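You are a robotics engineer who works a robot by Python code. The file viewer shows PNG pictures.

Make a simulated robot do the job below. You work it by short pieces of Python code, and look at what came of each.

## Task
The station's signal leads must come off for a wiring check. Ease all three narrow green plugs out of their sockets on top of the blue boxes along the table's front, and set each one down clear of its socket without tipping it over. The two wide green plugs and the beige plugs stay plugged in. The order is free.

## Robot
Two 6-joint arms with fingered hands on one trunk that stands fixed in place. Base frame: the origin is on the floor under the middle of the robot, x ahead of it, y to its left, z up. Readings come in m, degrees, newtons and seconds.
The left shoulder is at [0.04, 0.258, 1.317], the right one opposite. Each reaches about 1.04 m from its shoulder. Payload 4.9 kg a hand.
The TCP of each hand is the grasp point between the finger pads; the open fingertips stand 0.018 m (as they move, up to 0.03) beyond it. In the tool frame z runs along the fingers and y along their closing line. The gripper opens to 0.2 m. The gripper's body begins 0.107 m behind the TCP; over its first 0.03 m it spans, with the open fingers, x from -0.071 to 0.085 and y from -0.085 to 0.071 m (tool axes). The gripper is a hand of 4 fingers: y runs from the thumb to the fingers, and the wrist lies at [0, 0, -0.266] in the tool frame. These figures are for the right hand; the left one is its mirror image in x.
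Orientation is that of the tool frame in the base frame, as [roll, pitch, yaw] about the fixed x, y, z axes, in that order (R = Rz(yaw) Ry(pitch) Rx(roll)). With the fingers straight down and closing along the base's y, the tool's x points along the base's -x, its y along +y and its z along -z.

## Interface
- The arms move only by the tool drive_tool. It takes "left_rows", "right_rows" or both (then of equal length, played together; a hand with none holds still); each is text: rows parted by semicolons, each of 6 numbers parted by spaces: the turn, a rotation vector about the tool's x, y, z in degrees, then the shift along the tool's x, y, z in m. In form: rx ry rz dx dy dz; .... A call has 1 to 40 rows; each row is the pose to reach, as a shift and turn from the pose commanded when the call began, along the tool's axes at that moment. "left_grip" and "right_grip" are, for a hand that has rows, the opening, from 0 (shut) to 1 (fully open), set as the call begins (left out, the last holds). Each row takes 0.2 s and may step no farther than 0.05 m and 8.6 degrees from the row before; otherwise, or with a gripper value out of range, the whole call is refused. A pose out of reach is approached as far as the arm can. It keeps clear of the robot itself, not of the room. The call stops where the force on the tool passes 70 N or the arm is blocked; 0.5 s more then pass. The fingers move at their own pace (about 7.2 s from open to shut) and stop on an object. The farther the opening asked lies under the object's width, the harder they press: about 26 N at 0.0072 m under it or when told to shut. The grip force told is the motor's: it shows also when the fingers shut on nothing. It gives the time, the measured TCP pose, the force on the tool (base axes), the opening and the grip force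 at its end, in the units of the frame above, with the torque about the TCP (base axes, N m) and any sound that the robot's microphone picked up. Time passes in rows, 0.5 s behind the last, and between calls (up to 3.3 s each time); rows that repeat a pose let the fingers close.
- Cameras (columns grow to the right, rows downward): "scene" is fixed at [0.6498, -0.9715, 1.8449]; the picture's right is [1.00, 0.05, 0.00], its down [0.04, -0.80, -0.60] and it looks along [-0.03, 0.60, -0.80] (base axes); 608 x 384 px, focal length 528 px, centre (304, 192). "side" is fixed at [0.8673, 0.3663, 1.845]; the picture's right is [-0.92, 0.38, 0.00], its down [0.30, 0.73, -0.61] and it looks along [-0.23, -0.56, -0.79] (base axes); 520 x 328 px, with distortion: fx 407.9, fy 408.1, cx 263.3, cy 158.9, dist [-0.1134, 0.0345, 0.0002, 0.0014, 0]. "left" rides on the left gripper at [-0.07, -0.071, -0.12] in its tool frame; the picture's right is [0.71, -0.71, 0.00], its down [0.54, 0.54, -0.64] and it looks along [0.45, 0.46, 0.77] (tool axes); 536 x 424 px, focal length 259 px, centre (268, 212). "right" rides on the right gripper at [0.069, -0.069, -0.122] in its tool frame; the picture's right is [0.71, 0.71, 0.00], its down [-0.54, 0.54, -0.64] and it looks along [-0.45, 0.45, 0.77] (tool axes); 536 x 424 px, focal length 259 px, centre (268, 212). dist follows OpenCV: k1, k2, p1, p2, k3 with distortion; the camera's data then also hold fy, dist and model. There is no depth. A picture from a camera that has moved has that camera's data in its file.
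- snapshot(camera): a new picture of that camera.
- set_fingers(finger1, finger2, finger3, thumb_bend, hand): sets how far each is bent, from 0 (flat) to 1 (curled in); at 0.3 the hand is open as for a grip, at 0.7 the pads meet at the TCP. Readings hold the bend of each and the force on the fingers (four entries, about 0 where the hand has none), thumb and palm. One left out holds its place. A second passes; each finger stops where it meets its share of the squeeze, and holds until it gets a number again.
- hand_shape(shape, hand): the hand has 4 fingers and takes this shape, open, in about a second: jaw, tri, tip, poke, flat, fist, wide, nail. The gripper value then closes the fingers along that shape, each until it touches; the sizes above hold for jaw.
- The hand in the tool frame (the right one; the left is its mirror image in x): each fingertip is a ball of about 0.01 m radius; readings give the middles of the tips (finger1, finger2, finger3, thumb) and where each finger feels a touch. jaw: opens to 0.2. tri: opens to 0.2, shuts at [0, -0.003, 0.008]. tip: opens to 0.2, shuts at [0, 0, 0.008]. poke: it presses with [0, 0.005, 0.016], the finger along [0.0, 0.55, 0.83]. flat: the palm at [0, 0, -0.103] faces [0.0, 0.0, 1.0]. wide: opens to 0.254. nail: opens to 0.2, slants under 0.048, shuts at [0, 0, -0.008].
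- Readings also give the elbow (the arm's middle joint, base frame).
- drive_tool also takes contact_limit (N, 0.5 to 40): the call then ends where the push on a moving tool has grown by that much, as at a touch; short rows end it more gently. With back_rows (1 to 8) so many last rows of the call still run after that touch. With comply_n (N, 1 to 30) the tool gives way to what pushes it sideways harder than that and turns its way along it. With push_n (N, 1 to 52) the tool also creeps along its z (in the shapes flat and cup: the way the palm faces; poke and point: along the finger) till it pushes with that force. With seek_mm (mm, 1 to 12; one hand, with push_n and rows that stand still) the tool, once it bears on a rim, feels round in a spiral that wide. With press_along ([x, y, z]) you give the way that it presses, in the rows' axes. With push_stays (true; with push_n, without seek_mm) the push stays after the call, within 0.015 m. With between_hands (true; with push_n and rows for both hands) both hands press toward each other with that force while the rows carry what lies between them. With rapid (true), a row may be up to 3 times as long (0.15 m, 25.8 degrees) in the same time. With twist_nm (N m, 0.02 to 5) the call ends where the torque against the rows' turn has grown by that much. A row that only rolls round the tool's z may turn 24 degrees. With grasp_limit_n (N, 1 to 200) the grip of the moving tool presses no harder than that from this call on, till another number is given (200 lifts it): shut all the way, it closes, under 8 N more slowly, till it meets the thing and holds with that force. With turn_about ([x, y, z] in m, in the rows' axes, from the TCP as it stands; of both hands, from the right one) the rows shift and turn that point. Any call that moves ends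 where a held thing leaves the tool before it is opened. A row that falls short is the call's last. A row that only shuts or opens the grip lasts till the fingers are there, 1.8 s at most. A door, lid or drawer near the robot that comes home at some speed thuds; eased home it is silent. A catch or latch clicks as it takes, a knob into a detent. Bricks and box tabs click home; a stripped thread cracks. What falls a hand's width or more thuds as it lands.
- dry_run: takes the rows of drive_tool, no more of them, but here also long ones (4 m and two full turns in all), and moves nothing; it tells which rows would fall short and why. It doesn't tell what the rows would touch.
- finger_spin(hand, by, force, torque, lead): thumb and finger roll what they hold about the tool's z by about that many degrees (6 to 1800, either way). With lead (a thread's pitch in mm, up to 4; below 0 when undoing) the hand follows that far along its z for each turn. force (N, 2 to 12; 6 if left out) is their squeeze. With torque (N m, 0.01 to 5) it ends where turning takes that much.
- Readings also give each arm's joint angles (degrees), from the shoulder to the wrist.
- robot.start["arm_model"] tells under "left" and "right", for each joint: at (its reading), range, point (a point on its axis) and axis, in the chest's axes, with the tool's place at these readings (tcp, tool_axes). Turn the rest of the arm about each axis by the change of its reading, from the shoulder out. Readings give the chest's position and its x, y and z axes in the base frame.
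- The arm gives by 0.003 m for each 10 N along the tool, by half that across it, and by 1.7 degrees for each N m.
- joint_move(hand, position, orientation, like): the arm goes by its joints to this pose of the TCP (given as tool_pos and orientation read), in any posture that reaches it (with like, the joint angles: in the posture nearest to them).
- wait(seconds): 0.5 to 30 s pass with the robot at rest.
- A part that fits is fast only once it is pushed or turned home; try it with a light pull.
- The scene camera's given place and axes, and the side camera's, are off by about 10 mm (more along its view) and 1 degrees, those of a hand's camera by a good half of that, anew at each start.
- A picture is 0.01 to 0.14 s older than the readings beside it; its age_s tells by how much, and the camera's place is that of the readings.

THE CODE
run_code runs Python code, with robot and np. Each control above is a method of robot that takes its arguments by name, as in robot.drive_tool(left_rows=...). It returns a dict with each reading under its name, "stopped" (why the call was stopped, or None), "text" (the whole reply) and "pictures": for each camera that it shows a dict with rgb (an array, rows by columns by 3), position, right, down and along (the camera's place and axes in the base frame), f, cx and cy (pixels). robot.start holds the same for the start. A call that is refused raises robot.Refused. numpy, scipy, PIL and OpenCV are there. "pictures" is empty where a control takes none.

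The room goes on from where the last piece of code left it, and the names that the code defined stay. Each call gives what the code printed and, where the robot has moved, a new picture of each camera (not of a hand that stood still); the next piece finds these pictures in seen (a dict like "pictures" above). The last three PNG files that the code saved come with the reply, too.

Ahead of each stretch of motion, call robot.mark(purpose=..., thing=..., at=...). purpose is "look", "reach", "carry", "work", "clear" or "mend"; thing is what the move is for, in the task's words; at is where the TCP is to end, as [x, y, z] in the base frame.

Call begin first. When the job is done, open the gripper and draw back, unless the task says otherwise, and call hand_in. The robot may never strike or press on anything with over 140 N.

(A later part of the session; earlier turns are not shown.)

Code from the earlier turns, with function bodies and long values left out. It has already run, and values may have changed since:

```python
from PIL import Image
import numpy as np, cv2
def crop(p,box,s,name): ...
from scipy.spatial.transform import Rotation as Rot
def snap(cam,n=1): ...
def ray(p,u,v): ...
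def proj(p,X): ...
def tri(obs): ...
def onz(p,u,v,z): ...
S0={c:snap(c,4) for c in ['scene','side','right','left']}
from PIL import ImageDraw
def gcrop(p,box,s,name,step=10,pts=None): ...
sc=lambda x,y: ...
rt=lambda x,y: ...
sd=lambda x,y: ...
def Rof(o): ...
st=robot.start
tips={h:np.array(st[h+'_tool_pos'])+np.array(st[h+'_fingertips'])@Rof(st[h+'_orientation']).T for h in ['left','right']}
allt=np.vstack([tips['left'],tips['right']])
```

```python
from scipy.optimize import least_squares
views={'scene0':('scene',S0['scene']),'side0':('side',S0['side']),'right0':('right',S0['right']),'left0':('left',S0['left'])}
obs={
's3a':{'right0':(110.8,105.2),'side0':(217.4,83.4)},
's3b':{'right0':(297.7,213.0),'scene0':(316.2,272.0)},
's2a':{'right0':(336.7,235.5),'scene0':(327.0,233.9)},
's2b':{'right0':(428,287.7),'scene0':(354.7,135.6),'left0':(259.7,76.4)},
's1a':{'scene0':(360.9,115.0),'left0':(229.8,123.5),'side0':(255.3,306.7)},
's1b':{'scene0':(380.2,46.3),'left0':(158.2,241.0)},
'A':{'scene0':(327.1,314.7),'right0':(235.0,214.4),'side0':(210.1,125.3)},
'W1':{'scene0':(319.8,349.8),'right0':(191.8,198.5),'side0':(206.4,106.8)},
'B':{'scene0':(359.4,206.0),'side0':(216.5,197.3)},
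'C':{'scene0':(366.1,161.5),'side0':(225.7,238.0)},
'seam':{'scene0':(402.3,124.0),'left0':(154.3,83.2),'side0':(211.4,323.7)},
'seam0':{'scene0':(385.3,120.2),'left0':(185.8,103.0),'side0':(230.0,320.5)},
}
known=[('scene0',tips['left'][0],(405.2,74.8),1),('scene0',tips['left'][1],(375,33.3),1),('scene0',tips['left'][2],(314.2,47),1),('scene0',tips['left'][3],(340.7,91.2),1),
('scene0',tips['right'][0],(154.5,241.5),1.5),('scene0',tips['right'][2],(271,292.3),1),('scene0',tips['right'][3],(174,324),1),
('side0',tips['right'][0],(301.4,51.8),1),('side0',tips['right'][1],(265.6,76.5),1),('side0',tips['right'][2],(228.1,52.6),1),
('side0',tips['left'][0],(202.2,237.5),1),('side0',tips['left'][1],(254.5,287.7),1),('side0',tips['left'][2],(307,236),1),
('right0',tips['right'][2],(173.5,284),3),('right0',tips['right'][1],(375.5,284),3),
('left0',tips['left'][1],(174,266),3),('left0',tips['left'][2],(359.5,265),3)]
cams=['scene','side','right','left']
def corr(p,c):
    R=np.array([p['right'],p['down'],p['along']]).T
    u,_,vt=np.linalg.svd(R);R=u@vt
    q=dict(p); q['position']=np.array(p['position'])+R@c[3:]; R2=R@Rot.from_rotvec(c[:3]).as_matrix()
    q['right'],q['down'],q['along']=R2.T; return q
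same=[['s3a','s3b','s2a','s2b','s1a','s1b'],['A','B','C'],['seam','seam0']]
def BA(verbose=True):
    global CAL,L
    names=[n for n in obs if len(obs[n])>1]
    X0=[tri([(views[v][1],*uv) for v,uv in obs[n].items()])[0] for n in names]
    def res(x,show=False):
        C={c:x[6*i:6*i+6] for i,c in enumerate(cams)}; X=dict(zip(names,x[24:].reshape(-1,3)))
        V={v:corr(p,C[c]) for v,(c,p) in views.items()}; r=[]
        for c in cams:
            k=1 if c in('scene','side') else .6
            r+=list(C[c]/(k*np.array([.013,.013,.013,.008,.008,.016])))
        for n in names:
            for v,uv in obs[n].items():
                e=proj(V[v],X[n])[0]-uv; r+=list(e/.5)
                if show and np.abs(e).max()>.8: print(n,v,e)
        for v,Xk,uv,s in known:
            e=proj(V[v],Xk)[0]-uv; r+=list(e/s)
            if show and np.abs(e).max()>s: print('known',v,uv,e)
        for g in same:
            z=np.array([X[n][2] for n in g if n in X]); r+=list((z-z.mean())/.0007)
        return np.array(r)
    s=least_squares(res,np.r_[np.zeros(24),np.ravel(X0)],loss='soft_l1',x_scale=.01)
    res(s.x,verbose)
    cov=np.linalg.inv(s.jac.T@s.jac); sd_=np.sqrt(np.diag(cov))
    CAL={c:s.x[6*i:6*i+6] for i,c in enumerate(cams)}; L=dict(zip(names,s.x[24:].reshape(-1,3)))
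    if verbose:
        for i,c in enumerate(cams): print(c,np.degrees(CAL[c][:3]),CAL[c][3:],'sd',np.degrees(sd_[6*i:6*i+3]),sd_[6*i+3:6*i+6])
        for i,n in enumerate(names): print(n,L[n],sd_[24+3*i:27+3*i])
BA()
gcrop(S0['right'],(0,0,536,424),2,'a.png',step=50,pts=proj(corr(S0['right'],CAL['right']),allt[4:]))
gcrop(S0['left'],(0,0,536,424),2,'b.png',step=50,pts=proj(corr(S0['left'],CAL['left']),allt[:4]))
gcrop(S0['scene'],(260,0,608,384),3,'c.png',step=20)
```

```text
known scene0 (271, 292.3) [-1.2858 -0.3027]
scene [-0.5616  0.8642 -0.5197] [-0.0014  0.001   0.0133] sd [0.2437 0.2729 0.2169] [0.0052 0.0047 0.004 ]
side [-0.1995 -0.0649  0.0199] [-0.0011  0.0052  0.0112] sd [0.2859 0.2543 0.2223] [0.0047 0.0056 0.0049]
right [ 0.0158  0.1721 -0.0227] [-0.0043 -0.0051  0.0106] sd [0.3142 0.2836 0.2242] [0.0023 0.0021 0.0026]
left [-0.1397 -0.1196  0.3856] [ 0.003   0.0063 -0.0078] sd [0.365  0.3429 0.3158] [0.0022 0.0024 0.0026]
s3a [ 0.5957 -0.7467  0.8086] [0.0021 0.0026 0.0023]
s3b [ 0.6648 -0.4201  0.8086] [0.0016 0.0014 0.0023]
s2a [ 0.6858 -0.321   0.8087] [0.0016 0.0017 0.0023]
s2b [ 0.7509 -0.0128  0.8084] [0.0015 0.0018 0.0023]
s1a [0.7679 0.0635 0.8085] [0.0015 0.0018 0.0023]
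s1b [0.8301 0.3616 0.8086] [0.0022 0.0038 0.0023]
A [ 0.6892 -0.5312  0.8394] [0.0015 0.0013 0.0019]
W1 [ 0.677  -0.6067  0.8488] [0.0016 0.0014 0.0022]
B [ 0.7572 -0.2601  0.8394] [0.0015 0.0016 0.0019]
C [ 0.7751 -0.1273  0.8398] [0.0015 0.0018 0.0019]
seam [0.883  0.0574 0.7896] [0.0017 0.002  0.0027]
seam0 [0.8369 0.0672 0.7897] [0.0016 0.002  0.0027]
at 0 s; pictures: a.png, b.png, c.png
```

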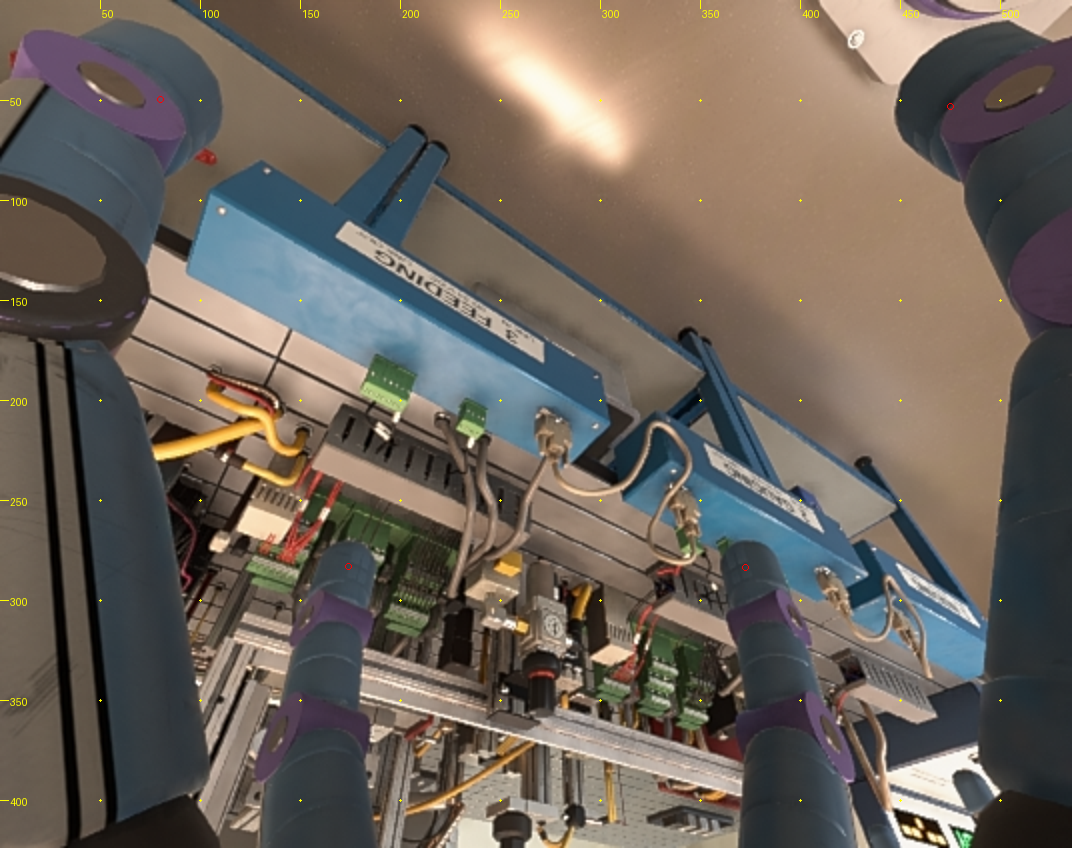

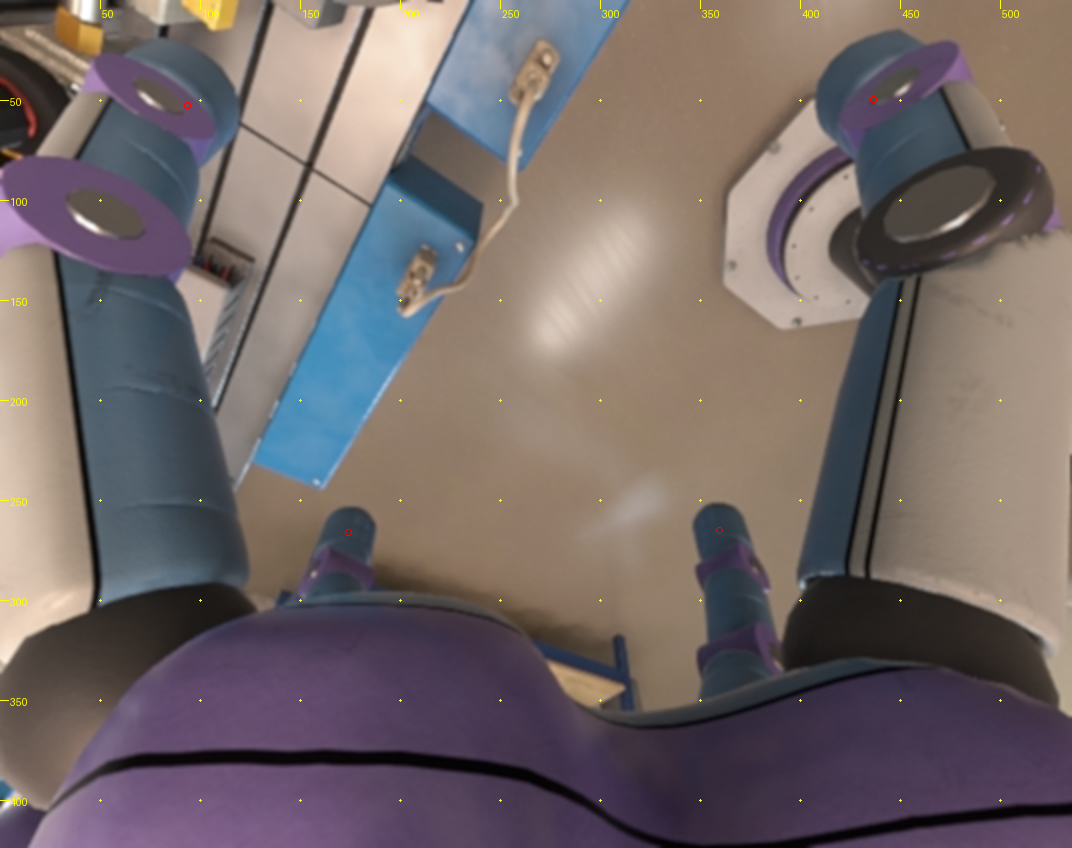

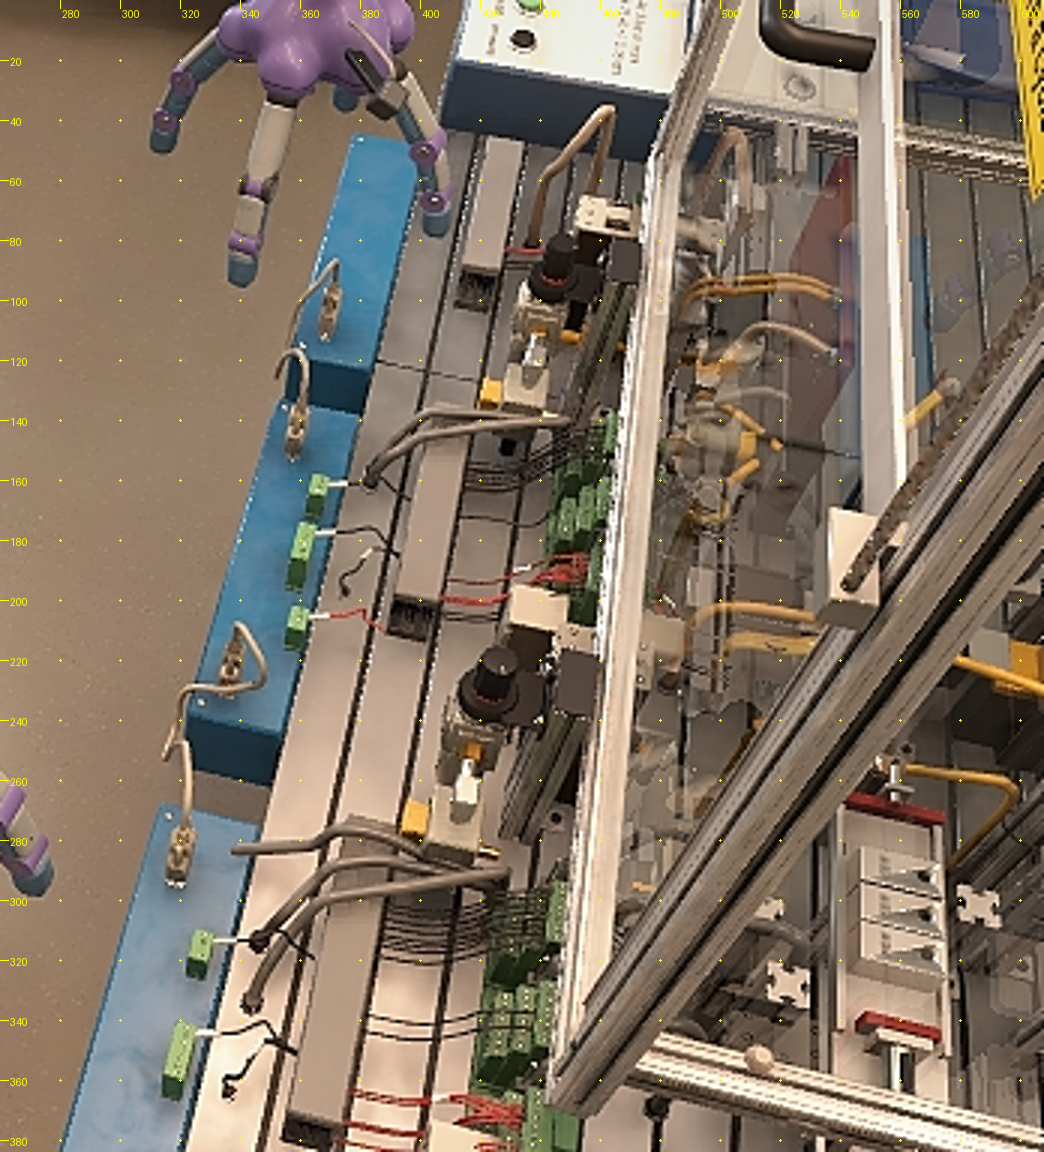

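```python
Ssc=np.array([L[k][:2] for k in ['s3a','s3b','s2a','s2b','s1a','s1b']])
d=np.linalg.svd(Ssc-Ssc.mean(0))[2][0]; d*=np.sign(d[1])
U=np.r_[d,0]; N=np.r_[d[1],-d[0],0]; Z=np.array([0,0,1.]); T=np.array([N,U,Z])
print(U,N,np.degrees(np.arctan2(N[1],N[0])))
tb=lambda X:T@np.asarray(X); fb=lambda *x:T.T@np.ravel(x)
V={v:corr(p,CAL[c]) for v,(c,p) in views.items()}
for k in L: print(k,tb(L[k]))
s0=V['scene0'];d0=V['side0'];r0=V['right0']
print('W2 top',[tb(onz(s0,*uv,0.8488)) for uv in [(359.7,173.5),(365.7,174.5),(362.7,187),(356.7,186)]])
print('C top',[tb(onz(s0,*uv,0.8395)) for uv in [(364,157.6),(369.7,158.4),(368.2,165.5),(362.5,164.7)]])
print('B top',[tb(onz(s0,*uv,0.8395)) for uv in [(357.3,201.6),(363.3,202.5),(361.6,210.3),(355.6,209.2)]])
print('A top',[tb(onz(r0,*uv,0.8395)) for uv in [(231.3,209.6),(242.2,214.7),(238.6,219.6),(228,214.5)]])
print('A bot',[tb(onz(r0,*uv,0.808)) for uv in [(232.9,198.8),(243.8,204)]])
print('W1 top',[tb(onz(r0,*uv,0.8488)) for uv in [(182.6,190.5),(203.8,200.5),(200.6,206),(180,195.8)]])
print('box edges',[tb(onz(s0,*uv,0.808)) for uv in [(313.6,267.5),(345.6,275.3),(322.3,238),(353,244.5)]])
print('ferrule A end',tb(tri([(s0,339,313.5),(r0,234.7,223.7),(d0,204,129.6)])[0]))
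print('ferrule B end',tb(tri([(s0,370,205.3),(d0,209.5,202.8)])[0]),'start',tb(tri([(s0,363,205.4),(d0,214.3,201.6)])[0]))
print('ferrule C end',tb(tri([(s0,376,161.3),(d0,218.5,244.2)])[0]),'start',tb(tri([(s0,369.3,161.4),(d0,223.7,242.8)])[0]))
print('lead B end',tb(tri([(s0,388,210),(d0,195.3,208.7)])[0]))
print('lead C end',tb(tri([(s0,397,166.6),(d0,198.6,251.3)])[0]))
def rect(p,z,n0,n1,u0,u1,s,name):
    nn,uu=np.meshgrid(np.arange(n0,n1,1/s),np.arange(u1,u0,-1/s))
    X=np.c_[nn.ravel(),uu.ravel(),np.full(nn.size,z)]@T
    m=(proj(p,X)-.5).reshape(*nn.shape,2).astype(np.float32)
    im=Image.fromarray(cv2.remap(p['rgb'],m[...,0],m[...,1],cv2.INTER_CUBIC)); dr=ImageDraw.Draw(im)
    stp=.02 if s>1500 else .05
    for n in np.arange(np.ceil(n0/stp)*stp,n1,stp):
        dr.text(((n-n0)*s+2,2),'%.2f'%n,fill='yellow')
        for u in np.arange(np.ceil(u0/stp)*stp,u1,stp):
            x,y=(n-n0)*s,(u1-u)*s; dr.ellipse([x-1,y-1,x+1,y+1],fill='yellow')
    for u in np.arange(np.ceil(u0/stp)*stp,u1,stp): dr.text((2,(u1-u)*s-5),'%.2f'%u,fill='yellow')
    im.save(name)
rect(s0,.808,.68,1.08,-.52,.2,1700,'a.png')
gcrop(S0['side'],(0,0,260,328),4,'b.png',step=20)
```

```text
[0.2071 0.9783 0.    ] [ 0.9783 -0.2071  0.    ] -11.953261819300959
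s3a [ 0.7374 -0.6072  0.8086]
s3b [ 0.7374 -0.2733  0.8086]
s2a [ 0.7374 -0.172   0.8087]
s2b [0.7373 0.1431 0.8084]
s1a [0.7381 0.2212 0.8085]
s1b [0.7372 0.5257 0.8086]
A [ 0.7843 -0.3769  0.8394]
W1 [ 0.7879 -0.4533  0.8488]
B [ 0.7946 -0.0977  0.8394]
C [0.7847 0.036  0.8398]
seam [0.852  0.239  0.7896]
seam0 [0.8048 0.239  0.7897]
W2 top [array([ 0.7771, -0.0114,  0.8488]), array([ 0.7915, -0.0105,  0.8488]), array([ 0.7918, -0.0492,  0.8488]), array([ 0.7776, -0.0502,  0.8488])]
C top [array([0.7769, 0.0484, 0.8395]), array([0.791 , 0.0496, 0.8395]), array([0.7917, 0.0263, 0.8395]), array([0.7777, 0.025 , 0.8395])]
B top [array([ 0.7875, -0.0872,  0.8395]), array([ 0.8014, -0.086 ,  0.8395]), array([ 0.8019, -0.1086,  0.8395]), array([ 0.788 , -0.1093,  0.8395])]
A top [array([ 0.7784, -0.3878,  0.8395]), array([ 0.7773, -0.3669,  0.8395]), array([ 0.7905, -0.3661,  0.8395]), array([ 0.7911, -0.3869,  0.8395])]
A bot [array([ 0.7796, -0.3878,  0.808 ]), array([ 0.7783, -0.3657,  0.808 ])]
W1 top [array([ 0.7818, -0.4715,  0.8488]), array([ 0.7804, -0.4361,  0.8488]), array([ 0.7935, -0.4352,  0.8488]), array([ 0.7936, -0.4706,  0.8488])]
box edges [array([ 0.729, -0.264,  0.808]), array([ 0.8006, -0.264 ,  0.808 ]), array([ 0.7294, -0.1856,  0.808 ]), array([ 0.8003, -0.1837,  0.808 ])]
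ferrule A end [ 0.8064 -0.3653  0.835 ]
ferrule B end [ 0.8172 -0.0857  0.8341] start [ 0.8024 -0.0887  0.8318]
ferrule C end [0.807  0.0479 0.8358] start [0.7919 0.0451 0.8335]
lead B end [ 0.86   -0.0799  0.8235]
lead C end [0.8611 0.0541 0.8254]
at 0 s; pictures: a.png, b.png
```

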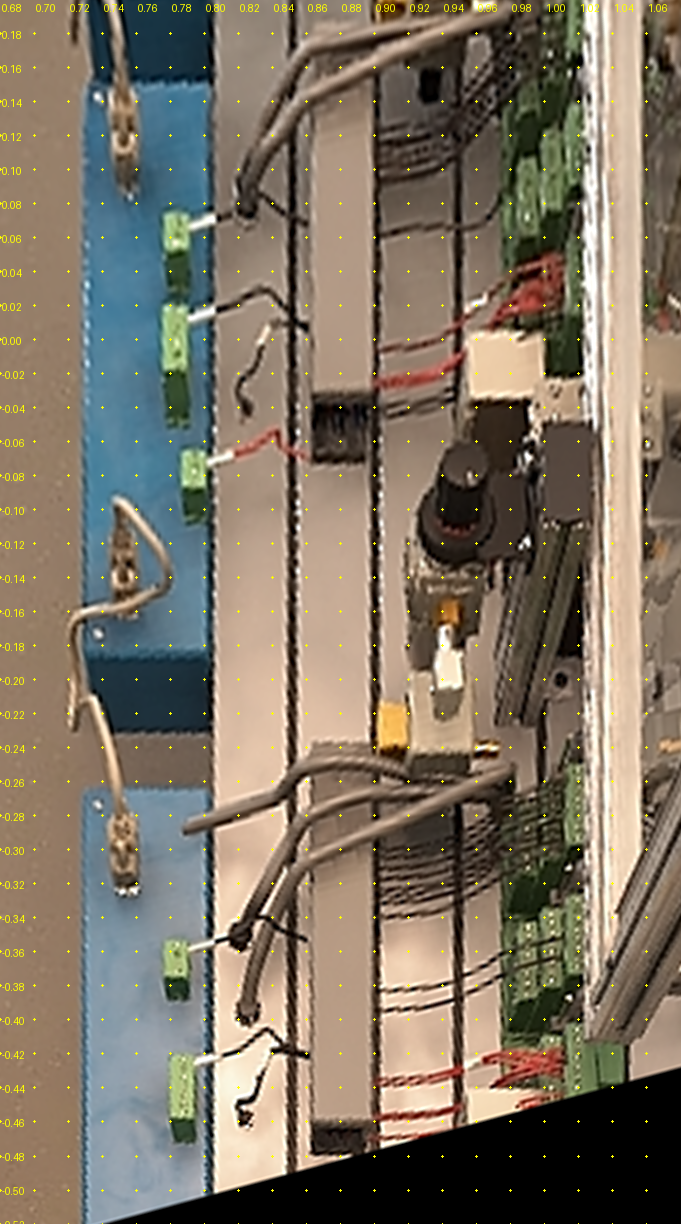

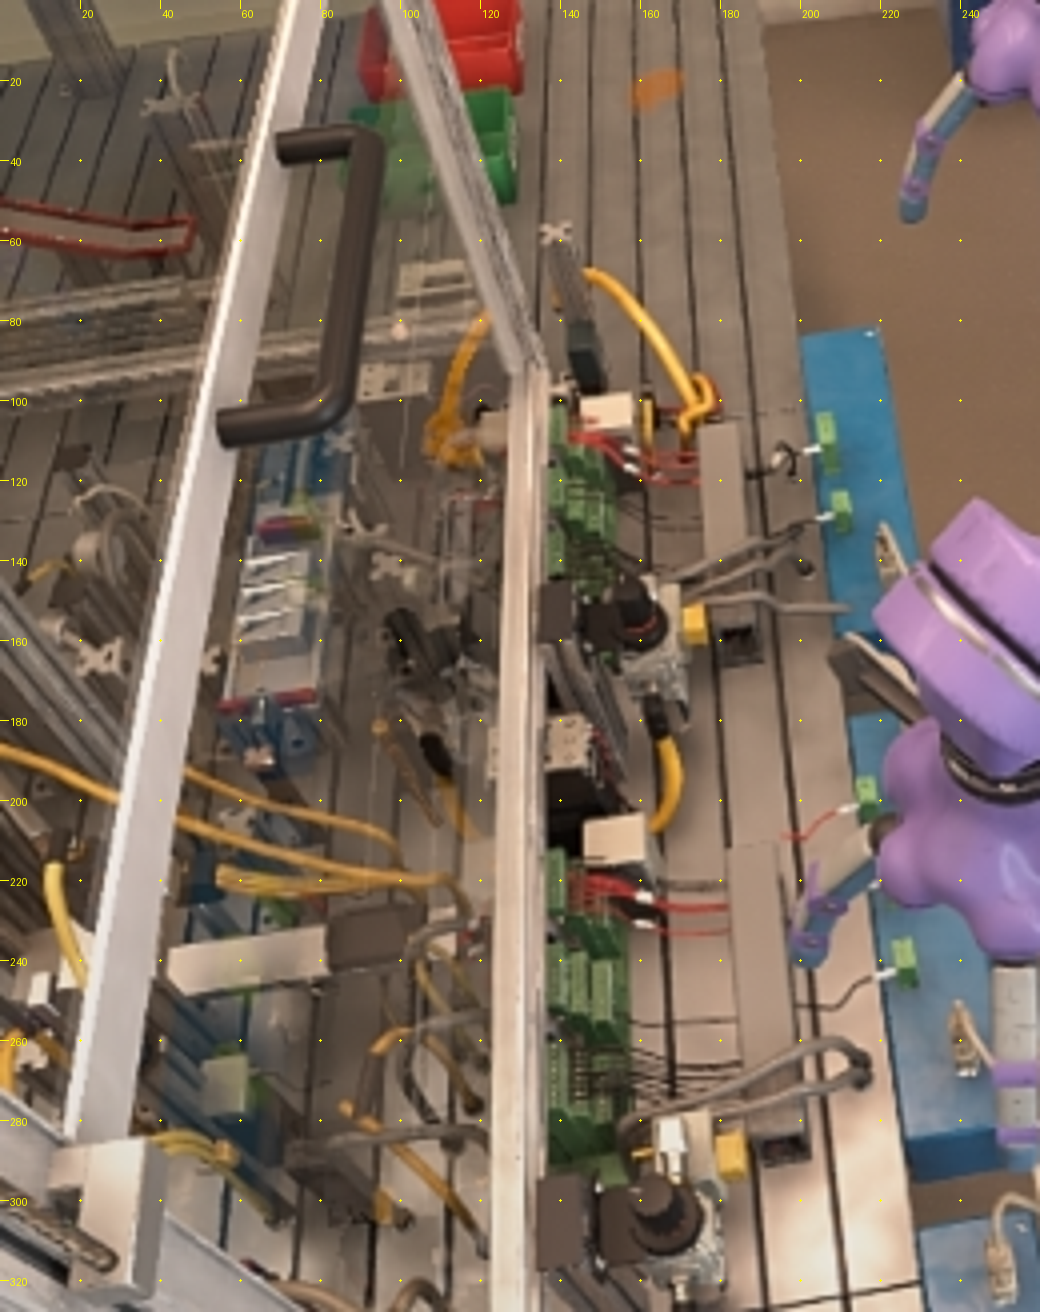

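```python
def dense(pl,k=30):
    pl=np.array(pl,float);t=np.linspace(0,len(pl)-1,(len(pl)-1)*k+1)
    return np.c_[np.interp(t,range(len(pl)),pl[:,0]),np.interp(t,range(len(pl)),pl[:,1])]
def curve(p1,c1,p2,c2):
    a=dense(c1,3);b=dense(c2,12)
    E=np.zeros((len(a),len(b)));XX=np.zeros((len(a),len(b),3))
    for i,x in enumerate(a):
        for j,y in enumerate(b):
            X,e=tri([(p1,*x),(p2,*y)]);E[i,j]=e[0]+.004*abs(i/len(a)-j/len(b));XX[i,j]=X
    D=E.copy()
    for i in range(1,len(a)): D[i]+=np.minimum.accumulate(D[i-1])
    j=D[-1].argmin();out=[]
    for i in range(len(a)-1,-1,-1):
        j=D[i,:j+1].argmin();out.append(np.r_[tb(XX[i,j]),E[i,j]])
    return np.array(out[::-1])
fs=lambda l:[(270+x/5,130+y/5) for x,y in l]; fr=lambda l:[(150+x/5,150+y/5) for x,y in l]; fd=lambda l:[(160+x/5,70+y/5) for x,y in l]
cab1=curve(s0,fs([(338,440),(348,392),(390,465),(380,490),(265,497),(245,550),(225,610),(250,590),(265,660),(260,730)]),r0,fr([(980,590),(975,640),(940,655),(880,615),(885,555),(920,490),(970,430),(950,355),(890,305),(865,370),(810,460),(720,480),(650,450),(632,400)]))
print('cab1',cab1)
hoseA1=curve(s0,fs([(370,1025),(400,960),(470,865),(600,830),(790,805)]),r0,fr([(355,295),(400,400),(425,500),(405,650),(380,740)]))
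hoseA2=curve(s0,fs([(380,918),(440,860),(505,795),(600,788),(720,810)]),r0,fr([(458,345),(455,440),(485,520),(470,610),(410,670)]))
hoseA3=curve(s0,fs([(337,767),(470,762),(530,732),(600,745),(660,778)]),r0,fr([(615,395),(565,490),(545,590),(490,635),(420,680)]))
print('hA1',hoseA1,'\nhA2',hoseA2,'\nhA3',hoseA3)
print('leadB',curve(s0,[(370,205.3),(375,205),(381,203.2),(381.5,206),(388,210)],d0,[(209.5,202.8),(204.5,205),(201,209.7),(195.3,208.7)]))
Rl=Rof(st['left_orientation']);pl=np.array(st['left_tool_pos'])
def onplane(p,u,v,P0,nrm):
    o,d=ray(p,u,v);return o+d*((P0-o)@nrm)/(d@nrm)
for nm,uv in [('pip3',(320.5,27.5)),('dip3',(315,39.7)),('pip1',(401,51)),('dip1',(404.3,67))]:
    print(nm,Rl.T@(onplane(s0,*uv,pl+Rl@[0,-.011,0],Rl[:,1])-pl))
for nm,uv,yy in [('pip3',(301.5,225.3),.011),('dip3',(306.7,234.3),.011),('base',(284.5,208),0),('base',(222,208.5),0)]:
    print(nm,Rl.T@(onplane(d0,*uv,pl+Rl@[0,yy,0],Rl[:,1])-pl))
```

```text
cab1 [[ 0.7531 -0.1572  0.8695  0.0063]
 [ 0.754  -0.1512  0.8681  0.0031]
 [ 0.755  -0.1466  0.8693  0.0004]
 [ 0.7567 -0.1545  0.8926  0.0006]
 [ 0.7654 -0.1683  0.8979  0.0002]
 [ 0.7734 -0.1718  0.8864  0.0005]
 [ 0.7811 -0.1748  0.8753  0.0003]
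 [ 0.78   -0.1729  0.8657  0.    ]
 [ 0.7789 -0.1695  0.853   0.0002]
 [ 0.7766 -0.1542  0.8225  0.0001]
 [ 0.7589 -0.1502  0.8071  0.0002]
 [ 0.7434 -0.1653  0.8215  0.0001]
 [ 0.7284 -0.1803  0.8359  0.    ]
 [ 0.7239 -0.1669  0.7977  0.0005]
 [ 0.7218 -0.1696  0.7861  0.0002]
 [ 0.7205 -0.1759  0.779   0.0005]
 [ 0.7198 -0.1858  0.7779  0.0002]
 [ 0.7193 -0.1963  0.7755  0.0005]
 [ 0.7186 -0.2059  0.7743  0.0005]
 [ 0.7232 -0.2108  0.7901  0.0002]
 [ 0.7276 -0.2153  0.8052  0.0003]
 [ 0.7369 -0.2486  0.8697  0.0003]
 [ 0.7422 -0.2625  0.8767  0.0003]
 [ 0.7477 -0.2781  0.8857  0.0002]
 [ 0.7521 -0.2872  0.8837  0.0002]
 [ 0.7538 -0.2963  0.8824  0.0005]
 [ 0.7554 -0.3052  0.8782  0.0001]
 [ 0.7562 -0.3088  0.8658  0.0003]]
hA1 [[ 0.8258 -0.3891  0.7914  0.0003]
 [ 0.8279 -0.3821  0.7997  0.0008]
 [ 0.8298 -0.3758  0.8054  0.0009]
 [ 0.8319 -0.3688  0.8136  0.0007]
 [ 0.8383 -0.3568  0.824   0.0004]
 [ 0.8446 -0.3467  0.8356  0.0003]
 [ 0.8509 -0.3366  0.8501  0.0007]
 [ 0.8667 -0.3288  0.8537  0.0006]
 [ 0.8824 -0.3212  0.8579  0.0005]
 [ 0.8981 -0.3138  0.8627  0.0008]
 [ 0.9228 -0.3008  0.8553  0.0006]
 [ 0.9468 -0.2915  0.8584  0.0001]
 [ 0.9709 -0.2823  0.8605  0.0002]] 
hA2 [[ 0.82   -0.3455  0.7974  0.    ]
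 [ 0.8264 -0.341   0.8114  0.0003]
 [ 0.8327 -0.3365  0.8251  0.0006]
 [ 0.8389 -0.3297  0.8322  0.0002]
 [ 0.8455 -0.3203  0.8362  0.0006]
 [ 0.8522 -0.3107  0.8428  0.0008]
 [ 0.8587 -0.306   0.8549  0.0008]
 [ 0.8711 -0.2995  0.851   0.0007]
 [ 0.8837 -0.2931  0.8473  0.0005]
 [ 0.8963 -0.2866  0.8439  0.0003]
 [ 0.914  -0.277   0.8283  0.0003]
 [ 0.9271 -0.2958  0.8662  0.0006]
 [ 0.9446 -0.2874  0.8528  0.0006]] 
hA3 [[ 0.7882 -0.2936  0.8206  0.0005]
 [ 0.8063 -0.288   0.8201  0.0001]
 [ 0.8243 -0.2851  0.8256  0.0002]
 [ 0.8423 -0.2795  0.8263  0.0003]
 [ 0.8495 -0.2766  0.8331  0.0002]
 [ 0.8566 -0.2737  0.8399  0.0003]
 [ 0.8635 -0.2724  0.8512  0.0002]
 [ 0.8729 -0.2772  0.8609  0.0002]
 [ 0.8828 -0.2732  0.8548  0.0001]
 [ 0.8926 -0.2712  0.8518  0.0003]
 [ 0.9009 -0.2773  0.8585  0.0003]
 [ 0.9093 -0.2828  0.8632  0.0001]
 [ 0.9175 -0.2882  0.868   0.    ]]
leadB [[ 0.8178 -0.0855  0.8338  0.0001]
 [ 0.8215 -0.0842  0.8339  0.0001]
 [ 0.8252 -0.083   0.834   0.0001]
 [ 0.8289 -0.0817  0.8341  0.0002]
 [ 0.8332 -0.0787  0.8341  0.0004]
 [ 0.8372 -0.0749  0.8328  0.0005]
 [ 0.8412 -0.0711  0.8317  0.0008]
 [ 0.8422 -0.0716  0.8289  0.0004]
 [ 0.8432 -0.0721  0.8262  0.0001]
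 [ 0.8443 -0.0735  0.8247  0.0004]
 [ 0.8498 -0.0758  0.8244  0.0003]
 [ 0.8552 -0.078   0.8242  0.0002]
 [ 0.86   -0.0799  0.8235  0.0009]]
pip3 [ 0.0932 -0.011  -0.0586]
dip3 [ 0.1051 -0.011  -0.0222]
pip1 [-0.0929 -0.011  -0.0586]
dip1 [-0.107  -0.011  -0.0206]
pip3 [ 0.0932  0.011  -0.0627]
dip3 [ 0.1069  0.011  -0.0233]
base [ 0.0582 -0.     -0.1119]
base [-0.0591 -0.     -0.1127]
at 0 s; pictures: none, as the robot has not moved
```

```python
from scipy.interpolate import CubicSpline, PchipInterpolator
last=dict(robot.start)
def pose(h='right'): return np.array(last[h+'_tool_pos']),Rof(last[h+'_orientation'])
cmd={h:pose(h) for h in ['left','right']}
def Rt(tilt,yaw=0):
    t=np.radians(tilt); z=np.sin(t)*N-np.cos(t)*Z
    return Rot.from_euler('z',yaw,degrees=True).as_matrix()@np.array([np.cross(U,z),U,z]).T
def rows_of(ps,Rs,base):
    p0,R0=base
    return '; '.join(' '.join('%.5f'%v for v in np.r_[Rot.from_matrix(R0.T@R).as_rotvec(degrees=True),R0.T@(p-p0)]) for p,R in zip(ps,Rs))
def bez(pts,s):
    pts=[np.array(p,float) for p in pts]
    while len(pts)>1: pts=[a*(1-s)+b*s for a,b in zip(pts[:-1],pts[1:])]
    return pts[0]
def path(h,pts,R,n):
    p0,R0=cmd[h]; R=R0 if R is None else R
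    t=np.arange(1,n+1)/n; s=t*t*(3-2*t); rv=Rot.from_matrix(R0.T@R).as_rotvec()
    return [bez([p0]+list(pts),x) for x in s],[R0@Rot.from_rotvec(rv*x).as_matrix() for x in s]
def show(r,h='right'):
    print('t',r.get('clock'),'stopped',r['stopped'],'tb',tb(r[h+'_tool_pos']),'ori',r[h+'_orientation'],'F(tb)',tb(r[h+'_ft_force']),'Tq',r[h+'_ft_torque'],'w',r[h+'_grip_width'],'gf',r[h+'_gripper_force'])
    print('  bend',r[h+'_bend'],'ff',r[h+'_finger forces'],'tips',r[h+'_fingertips'])
    ex={k:v for k,v in r.items() if k not in robot.start}
    if ex: print('  extra',ex)
def go(pts,R=None,n=10,h='right',grip=None,**kw):
    ps,Rs=path(h,pts,R,n); a={h+'_rows':rows_of(ps,Rs,cmd[h])}
    if grip is not None: a[h+'_grip']=grip
    r=robot.drive_tool(**a,**kw); last.update(r)
    cmd[h]=(ps[-1],Rs[-1]) if not r['stopped'] else pose(h)
    show(r,h); return r
for k in 'ABC':
    for t in (0,8,15):
        for off in ([0,0,-.0],[.035,.035,-.01]):
            r=robot.dry_run(right_rows=rows_of([L[k]+fb(off)],[Rt(t)],cmd['right']))
            print(k,t,off,r['text'][:200])
print('reg knob',tb(tri([(s0,425.5,220),(d0,156.5,148.5)])[0]))
print('relay top',tb(tri([(s0,439.5,203),(d0,154,209.5)])[0]))
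print('yellow',tb(tri([(s0,398,272),(d0,173.5,154)])[0]))
print('duct2 corner',tb(tri([(s0,391.5,197.5),(d0,194.5,210.5)])[0]))
print('post cap',tb(tri([(s0,452.5,227),(d0,139,153)])[0]))
print('frame corner',tb(tri([(s0,445,368),(d0,135,91)])[0]))
gcrop(S0['side'],(130,130,230,290),8,'a.png')
gcrop(S0['scene'],(370,180,470,300),9,'b.png')
```

```text
A 0 [0, 0, -0.0] every row is in reach
right fingertips at the last pose, as now bent (base frame): [[0.583, -0.509, 0.83], [0.712, -0.424, 0.83], [0.797, -0.553, 0.83], [0.667, -0.639, 0.83]]
A 0 [0.035, 0.035, -0.01] every row is in reach
right fingertips at the last pose, as now bent (base frame): [[0.625, -0.482, 0.82], [0.754, -0.397, 0.82], [0.838, -0.526, 0.819], [0.709, -0.612, 0.82]]
A 8 [0, 0, -0.0] every row is in reach
right fingertips at the last pose, as now bent (base frame): [[0.585, -0.509, 0.815], [0.713, -0.425, 0.83], [0.797, -0.554, 0.845], [0.668, -0.639, 0.83]]
A 8 [0.035, 0.035, -0.01] every row is in reach
right fingertips at the last pose, as now bent (base frame): [[0.627, -0.482, 0.805], [0.755, -0.398, 0.82], [0.838, -0.526, 0.835], [0.71, -0.612, 0.82]]
A 15 [0, 0, -0.0] every row is in reach
right fingertips at the last pose, as now bent (base frame): [[0.589, -0.51, 0.802], [0.714, -0.425, 0.83], [0.795, -0.553, 0.858], [0.669, -0.639, 0.83]]
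A 15 [0.035, 0.035, -0.01] every row is in reach
right fingertips at the last pose, as now bent (base frame): [[0.63, -0.483, 0.792], [0.756, -0.398, 0.82], [0.836, -0.526, 0.848], [0.711, -0.612, 0.82]]
B 0 [0, 0, -0.0] right hand would fall short: row 1 (row 1: joint 5 at its end (1 is at the shoulder); short by 0.414 m and 9.0 degrees; another posture of the arm reaches the last pose)
right fingertips at the last p
B 0 [0.035, 0.035, -0.01] right hand would fall short: row 1 (row 1: joint 5 at its end (1 is at the shoulder); short by 0.471 m and 9.0 degrees; no clear posture reaches the last pose from here; it does with the tool turned b
B 8 [0, 0, -0.0] right hand would fall short: row 1 (row 1: joint 5 at its end (1 is at the shoulder); short by 0.403 m and 11.0 degrees; another posture of the arm reaches the last pose)
right fingertips at the last 
B 8 [0.035, 0.035, -0.01] right hand would fall short: row 1 (row 1: joint 5 at its end (1 is at the shoulder); short by 0.461 m and 11.0 degrees; another posture of the arm reaches the last pose)
right fingertips at the last 
B 15 [0, 0, -0.0] right hand would fall short: row 1 (row 1: joint 5 at its end (1 is at the shoulder); short by 0.357 m and 13.0 degrees; another posture of the arm reaches the last pose)
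right fingertips at the last 
B 15 [0.035, 0.035, -0.01] right hand would fall short: row 1 (row 1: joint 5 at its end (1 is at the shoulder); short by 0.438 m and 15.0 degrees; another posture of the arm reaches the last pose)
right fingertips at the last 
C 0 [0, 0, -0.0] right hand would fall short: row 1 (row 1: joint 5 at its end (1 is at the shoulder); short by 0.527 m and 9.0 degrees; no clear posture reaches the last pose from here; it does with the tool turned b
C 0 [0.035, 0.035, -0.01] right hand would fall short: row 1 (row 1: joint 5 at its end (1 is at the shoulder); short by 0.574 m and 9.0 degrees; no clear posture reaches the last pose from here)
right fingertips at the last p
C 8 [0, 0, -0.0] right hand would fall short: row 1 (row 1: joint 5 at its end (1 is at the shoulder); short by 0.516 m and 11.0 degrees; no clear posture reaches the last pose from here; it does with the tool turned 
C 8 [0.035, 0.035, -0.01] right hand would fall short: row 1 (row 1: joint 5 at its end (1 is at the shoulder); short by 0.563 m and 11.0 degrees; no clear posture reaches the last pose from here)
right fingertips at the last 
C 15 [0, 0, -0.0] right hand would fall short: row 1 (row 1: joint 5 at its end (1 is at the shoulder); short by 0.505 m and 16.0 degrees; no clear posture reaches the last pose from here; it does with the tool turned 
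C 15 [0.035, 0.035, -0.01] right hand would fall short: row 1 (row 1: joint 5 at its end (1 is at the shoulder); short by 0.551 m and 16.0 degrees; no clear posture reaches the last pose from here; it does with the tool turned 
reg knob [ 0.9334 -0.1936  0.9762]
relay top [ 0.9674 -0.0664  0.874 ]
yellow [ 0.9054 -0.2577  0.8644]
duct2 corner [ 0.861  -0.0601  0.8472]
post cap [ 0.9849 -0.1919  0.9703]
frame corner [ 1.0036 -0.4649  0.9506]
at 0 s; pictures: scene, side, a.png, b.png
```

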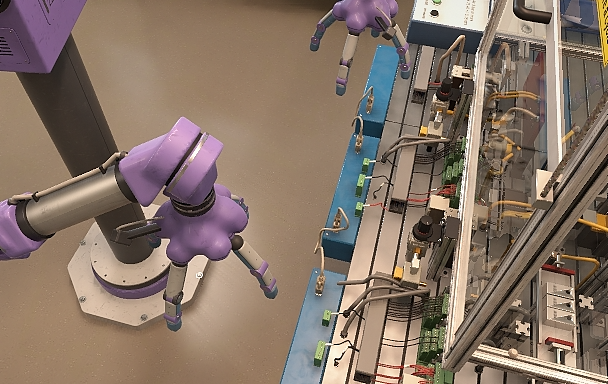

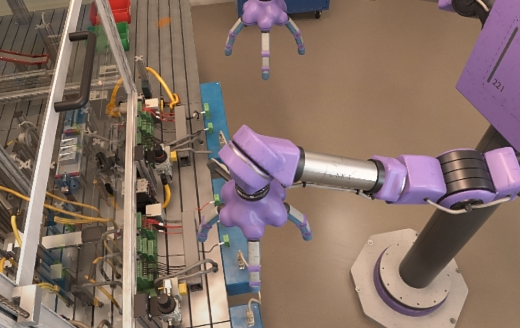

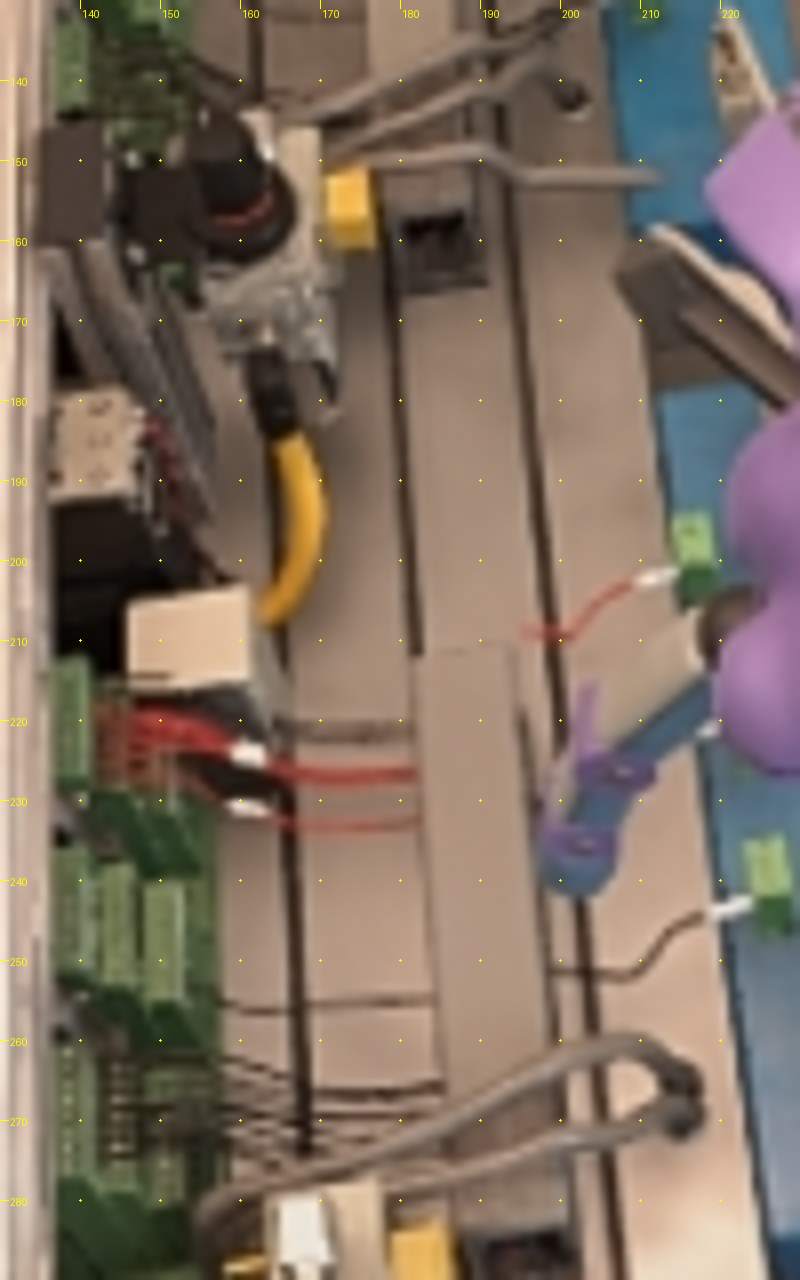

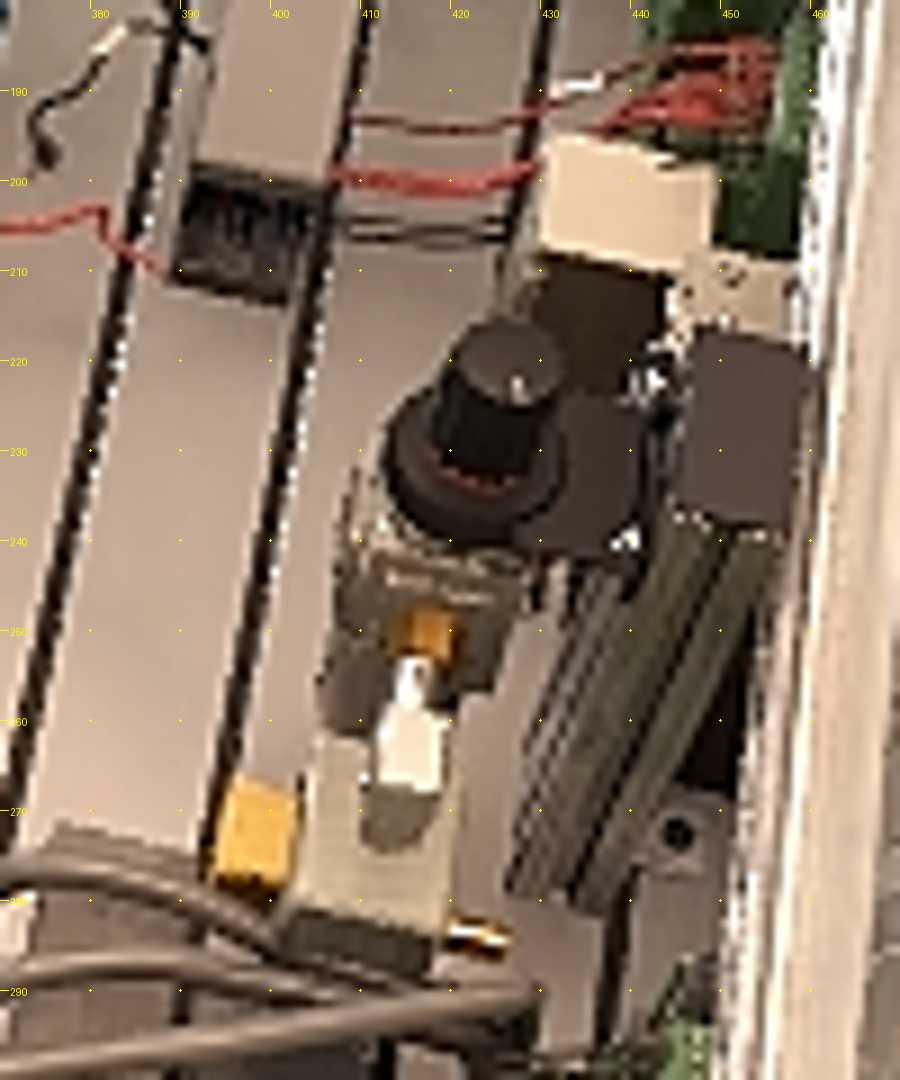

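```python
AM=robot.start['arm_model']; CH=np.array(robot.start['chest position'])
J=[0,1,3,4,5,6]
def rotm(a,t):
    a=np.array(a)/np.linalg.norm(a);K=np.array([[0,-a[2],a[1]],[a[2],0,-a[0]],[-a[1],a[0],0]]);return np.eye(3)+np.sin(t)*K+(1-np.cos(t))*K@K
def fk(h,q,jac=False):
    m=AM[h];R=np.eye(3);t=np.zeros(3);ax=[];pt=[]
    for k,j in enumerate(J):
        p=np.array(m['point'][j]);ax.append(R@m['axis'][j]);pt.append(R@p+t+CH)
        Rj=rotm(m['axis'][j],np.radians(q[k]-m['at'][j])); t=t+R@(p-Rj@p); R=R@Rj
    P_=R@m['tcp']+t+CH; RR=R@np.array(m['tool_axes']).T
    if jac: return P_,RR,np.array([np.r_[np.cross(a,P_-p),a] for a,p in zip(ax,pt)]).T,pt
    return P_,RR
def ik(h,p,R,q,it=40):
    q=np.array(q,float)
    for i in range(it):
        P_,RR,Jm,_=fk(h,q,True);e=np.r_[p-P_,.3*Rot.from_matrix(R@RR.T).as_rotvec()];Jm[3:]*=.3
        if np.linalg.norm(e)<1e-4:break
        dq=Jm.T@np.linalg.solve(Jm@Jm.T+1e-5*np.eye(6),e);dq*=min(1,.25/np.abs(dq).max());q+=np.degrees(dq)
    return q,np.linalg.norm(e)
def qnow(h): return np.array(last[h+'_joint angles'])[J]
def track(h,p,R,q=None,n=12):
    q=qnow(h) if q is None else q; p0,R0=fk(h,q);rv=Rot.from_matrix(R0.T@R).as_rotvec();rng=np.array(AM[h]['range'])[J];mm=999;em=0
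    for s in np.arange(1,n+1)/n:
        q,e=ik(h,p0+(p-p0)*s,R0@Rot.from_rotvec(rv*s).as_matrix(),q);em=max(em,e);mm=min(mm,np.minimum(q-rng[:,0],rng[:,1]-q).min())
    return q,em,mm
def allik(h,p,R,n=40):
    rng=np.array(AM[h]['range'])[J];out=[];rs=np.random.RandomState(0)
    for i in range(n):
        q,e=ik(h,p,R,rs.uniform(rng[:,0],rng[:,1]),60);q=(q+180)%360-180
        if e<1e-3 and np.all(q>rng[:,0]) and np.all(q<rng[:,1]) and not any(np.abs(q-o).max()<3 for o in out): out.append(q.round(0))
    return out
for h in ['right','left']:
  for k in 'ABC':
    if h=='left' and k=='A':continue
    for t in (0,15,30,45):
        q,e,m=track(h,L[k],Rt(t)); print(h,k,t,q.round(0),round(e,4),round(m),'| all',[list(map(int,o)) for o in allik(h,L[k],Rt(t),20)])
```

```text
right A 0 [  46.   24.   46.   55. -116.  -56.] 0.0001 3 | all [[46, 24, 46, 55, -116, -56], [46, 24, 46, 158, 116, 47]]
right A 15 [  30.   28.   69.   57. -104.  -56.] 0.0001 15 | all [[30, 28, 69, 57, -104, -56]]
right A 30 [ 17.  32.  82.  51. -84. -58.] 0.0 21 | all [[17, 32, 82, 51, -84, -58]]
right A 45 [  6.  35.  89.  40. -60. -59.] 0.0001 26 | all [[6, 35, 89, 40, -60, -59]]
right B 0 [  53.    0.   40.   37. -113.  -41.] 0.0276 -15 | all [[53, 0, 40, 37, -113, -41], [53, 0, 40, 143, 113, 65]]
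right B 15 [  38.   -1.   65.   30. -106.  -44.] 0.0 -11 | all [[38, -1, 65, 30, -106, -44], [38, -1, 65, 142, 106, 68]]
right B 30 [ 26.  -3.  79.  17. -90. -51.] 0.0001 9 | all [[26, -3, 79, 17, -90, -51], [26, -3, 79, 144, 90, 76]]
right B 45 [ 17.  -5.  86.   4. -69. -57.] 0.0 17 | all [[17, -5, 86, 4, -69, -57], [17, -5, 86, 146, 69, 85]]
right C 0 [  64.  -10.   20.   27. -100.  -38.] 0.045 -28 | all []
right C 15 [  43.  -13.   54.  134. -259.   79.] 0.0199 -95 | all [[43, -13, 54, 16, -101, -39], [43, -13, 54, 134, 101, 79]]
right C 30 [ 31. -17.  69.   1. -86. -46.] 0.0001 -6 | all [[31, -17, 69, 1, -86, -46], [31, -17, 69, 131, 86, 84]]
right C 45 [ 21. -20.  77. -15. -65. -52.] 0.0001 3 | all [[21, -20, 77, -15, -65, -52], [21, -20, 77, 129, 65, 92]]
left B 0 [ 67. -31.  10.  13. -93. 146.] 0.1594 -8 | all []
left B 15 [ 61. -33.  17.  -0. -84. 143.] 0.1164 -10 | all []
left B 30 [ 58. -36.  14. -18. -62. 140.] 0.0529 -13 | all []
left B 45 [ 52. -39.  15. -44. -43. 147.] 0.0001 -16 | all []
left C 0 [ 68. -25.  11.  17. -95. 136.] 0.0984 -2 | all []
left C 15 [ 74. -27.  -4.   5. -68. 129.] 0.026 -6 | all []
left C 30 [ 43. -31.  41.  -9. -70. 122.] 0.0 -8 | all []
left C 45 [ 29. -34.  56. -22. -52. 113.] 0.0 -11 | all []
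at 0 s; pictures: none, as the robot has not moved
```

```python
for t in (15,20):
    R=Rt(t);q=None
    for nm,p in [('lookA',L['A']-.07*R[:,2]),('A',L['A']),('upA',L['A']+fb(0,.04,.1)),('upB',L['B']+fb(0,0,.1)),('B',L['B']),('C',L['C']),('Cset',L['C']+fb(.04,.04,-.02)),('Cup',L['C']+fb(0,.04,.1))]:
        q,e,m=track('right',p,R,q);print(t,nm,q.round(0),round(e,4),round(m))
    ps,Rs=path('right',[L['A']-.07*R[:,2]],R,26)
    print(robot.dry_run(right_rows=rows_of(ps,Rs,cmd['right']))['text'])
for p in ([.55,.3,1.06],[.65,.3,1.06],[.62,.36,1.06]):
    print(track('left',np.array(p),cmd['left'][1]))
    print(robot.dry_run(left_rows=rows_of([np.array(p)],[cmd['left'][1]],cmd['left']))['text'])
```

```text
15 lookA [  29.   32.   79.   67. -116.  -46.] 0.0001 14
15 A [  30.   28.   69.   57. -104.  -56.] 0.0001 49
15 upA [  35.   27.   78.   65. -123.  -42.] 0.0 41
15 upB [  42.   -1.   72.   39. -124.  -35.] 0.0 22
15 B [  38.   -1.   65.   30. -106.  -44.] 0.0001 22
15 C [  43.  -13.   54.   16. -101.  -39.] 0.0 10
15 Cset [ 67. -13.   9.   8. -74. -41.] 0.0013 7
15 Cup [100. -16. -37.  10. -58. -43.] 0.0001 -39
every row is in reach
right fingertips at the last pose, as now bent (base frame): [[0.571, -0.506, 0.87], [0.697, -0.421, 0.898], [0.777, -0.55, 0.926], [0.652, -0.635, 0.898]]
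20 lookA [  24.   34.   85.   65. -109.  -47.] 0.0 16
20 A [ 26.  30.  74.  55. -98. -56.] 0.0001 53
20 upA [  31.   28.   83.   63. -116.  -44.] 0.0 48
20 upB [  38.   -2.   78.   34. -119.  -38.] 0.0 21
20 B [  34.   -2.   70.   26. -102.  -46.] 0.0001 21
20 C [ 39. -14.  60.  11. -97. -41.] 0.0 9
20 Cset [ 53. -14.  33.   6. -81. -41.] 0.0001 9
20 Cup [  45.  -19.   63.   14. -110.  -35.] 0.0 4
every row is in reach
right fingertips at the last pose, as now bent (base frame): [[0.569, -0.506, 0.859], [0.692, -0.42, 0.896], [0.77, -0.548, 0.933], [0.647, -0.634, 0.896]]
(array([  34.5523,    8.8672,  108.9403,   82.3142, -166.184 ,  143.2857]), np.float64(0.16419167831767023), np.float64(-6.504351671251868))
left hand would fall short: row 1 (row 1: the arm would meet the robot's body; short by 0.355 m and 0.0 degrees; no clear posture reaches the last pose from here; it does with the tool turned by [12.0, -28.0, 0.0] degrees about the base axes)
left fingertips at the last pose, as now bent (base frame): [[0.653, 0.261, 1.053], [0.591, 0.403, 1.053], [0.448, 0.341, 1.053], [0.51, 0.199, 1.053]]
(array([  46.8759,    5.5977,   85.5599,  100.7852, -186.0118,  163.4453]), np.float64(0.09051930991959964), np.float64(-23.02272107958464))
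left hand would fall short: row 1 (row 1: joint 5 at its end (1 is at the shoulder); short by 0.249 m and 0.0 degrees; no clear posture reaches the last pose from here; it does with the tool turned by [28.0, -11.0, 0.0] degrees about the base axes)
left fingertips at the last pose, as now bent (base frame): [[0.753, 0.261, 1.053], [0.691, 0.404, 1.053], [0.548, 0.342, 1.053], [0.61, 0.199, 1.053]]
(array([  43.1743,   15.3771,   91.0325,  121.7963, -192.7314,  174.8626]), np.float64(0.10020973808319804), np.float64(-30.276339297154607))
left hand would fall short: row 1 (row 1: joint 5 at its end (1 is at the shoulder); short by 0.319 m and 0.0 degrees; no clear posture reaches the last pose from here; it does with the tool turned by [12.0, -28.0, 0.0] degrees about the base axes)
left fingertips at the last pose, as now bent (base frame): [[0.723, 0.321, 1.053], [0.661, 0.464, 1.053], [0.518, 0.402, 1.053], [0.58, 0.259, 1.053]]
at 0 s; pictures: scene, side
```

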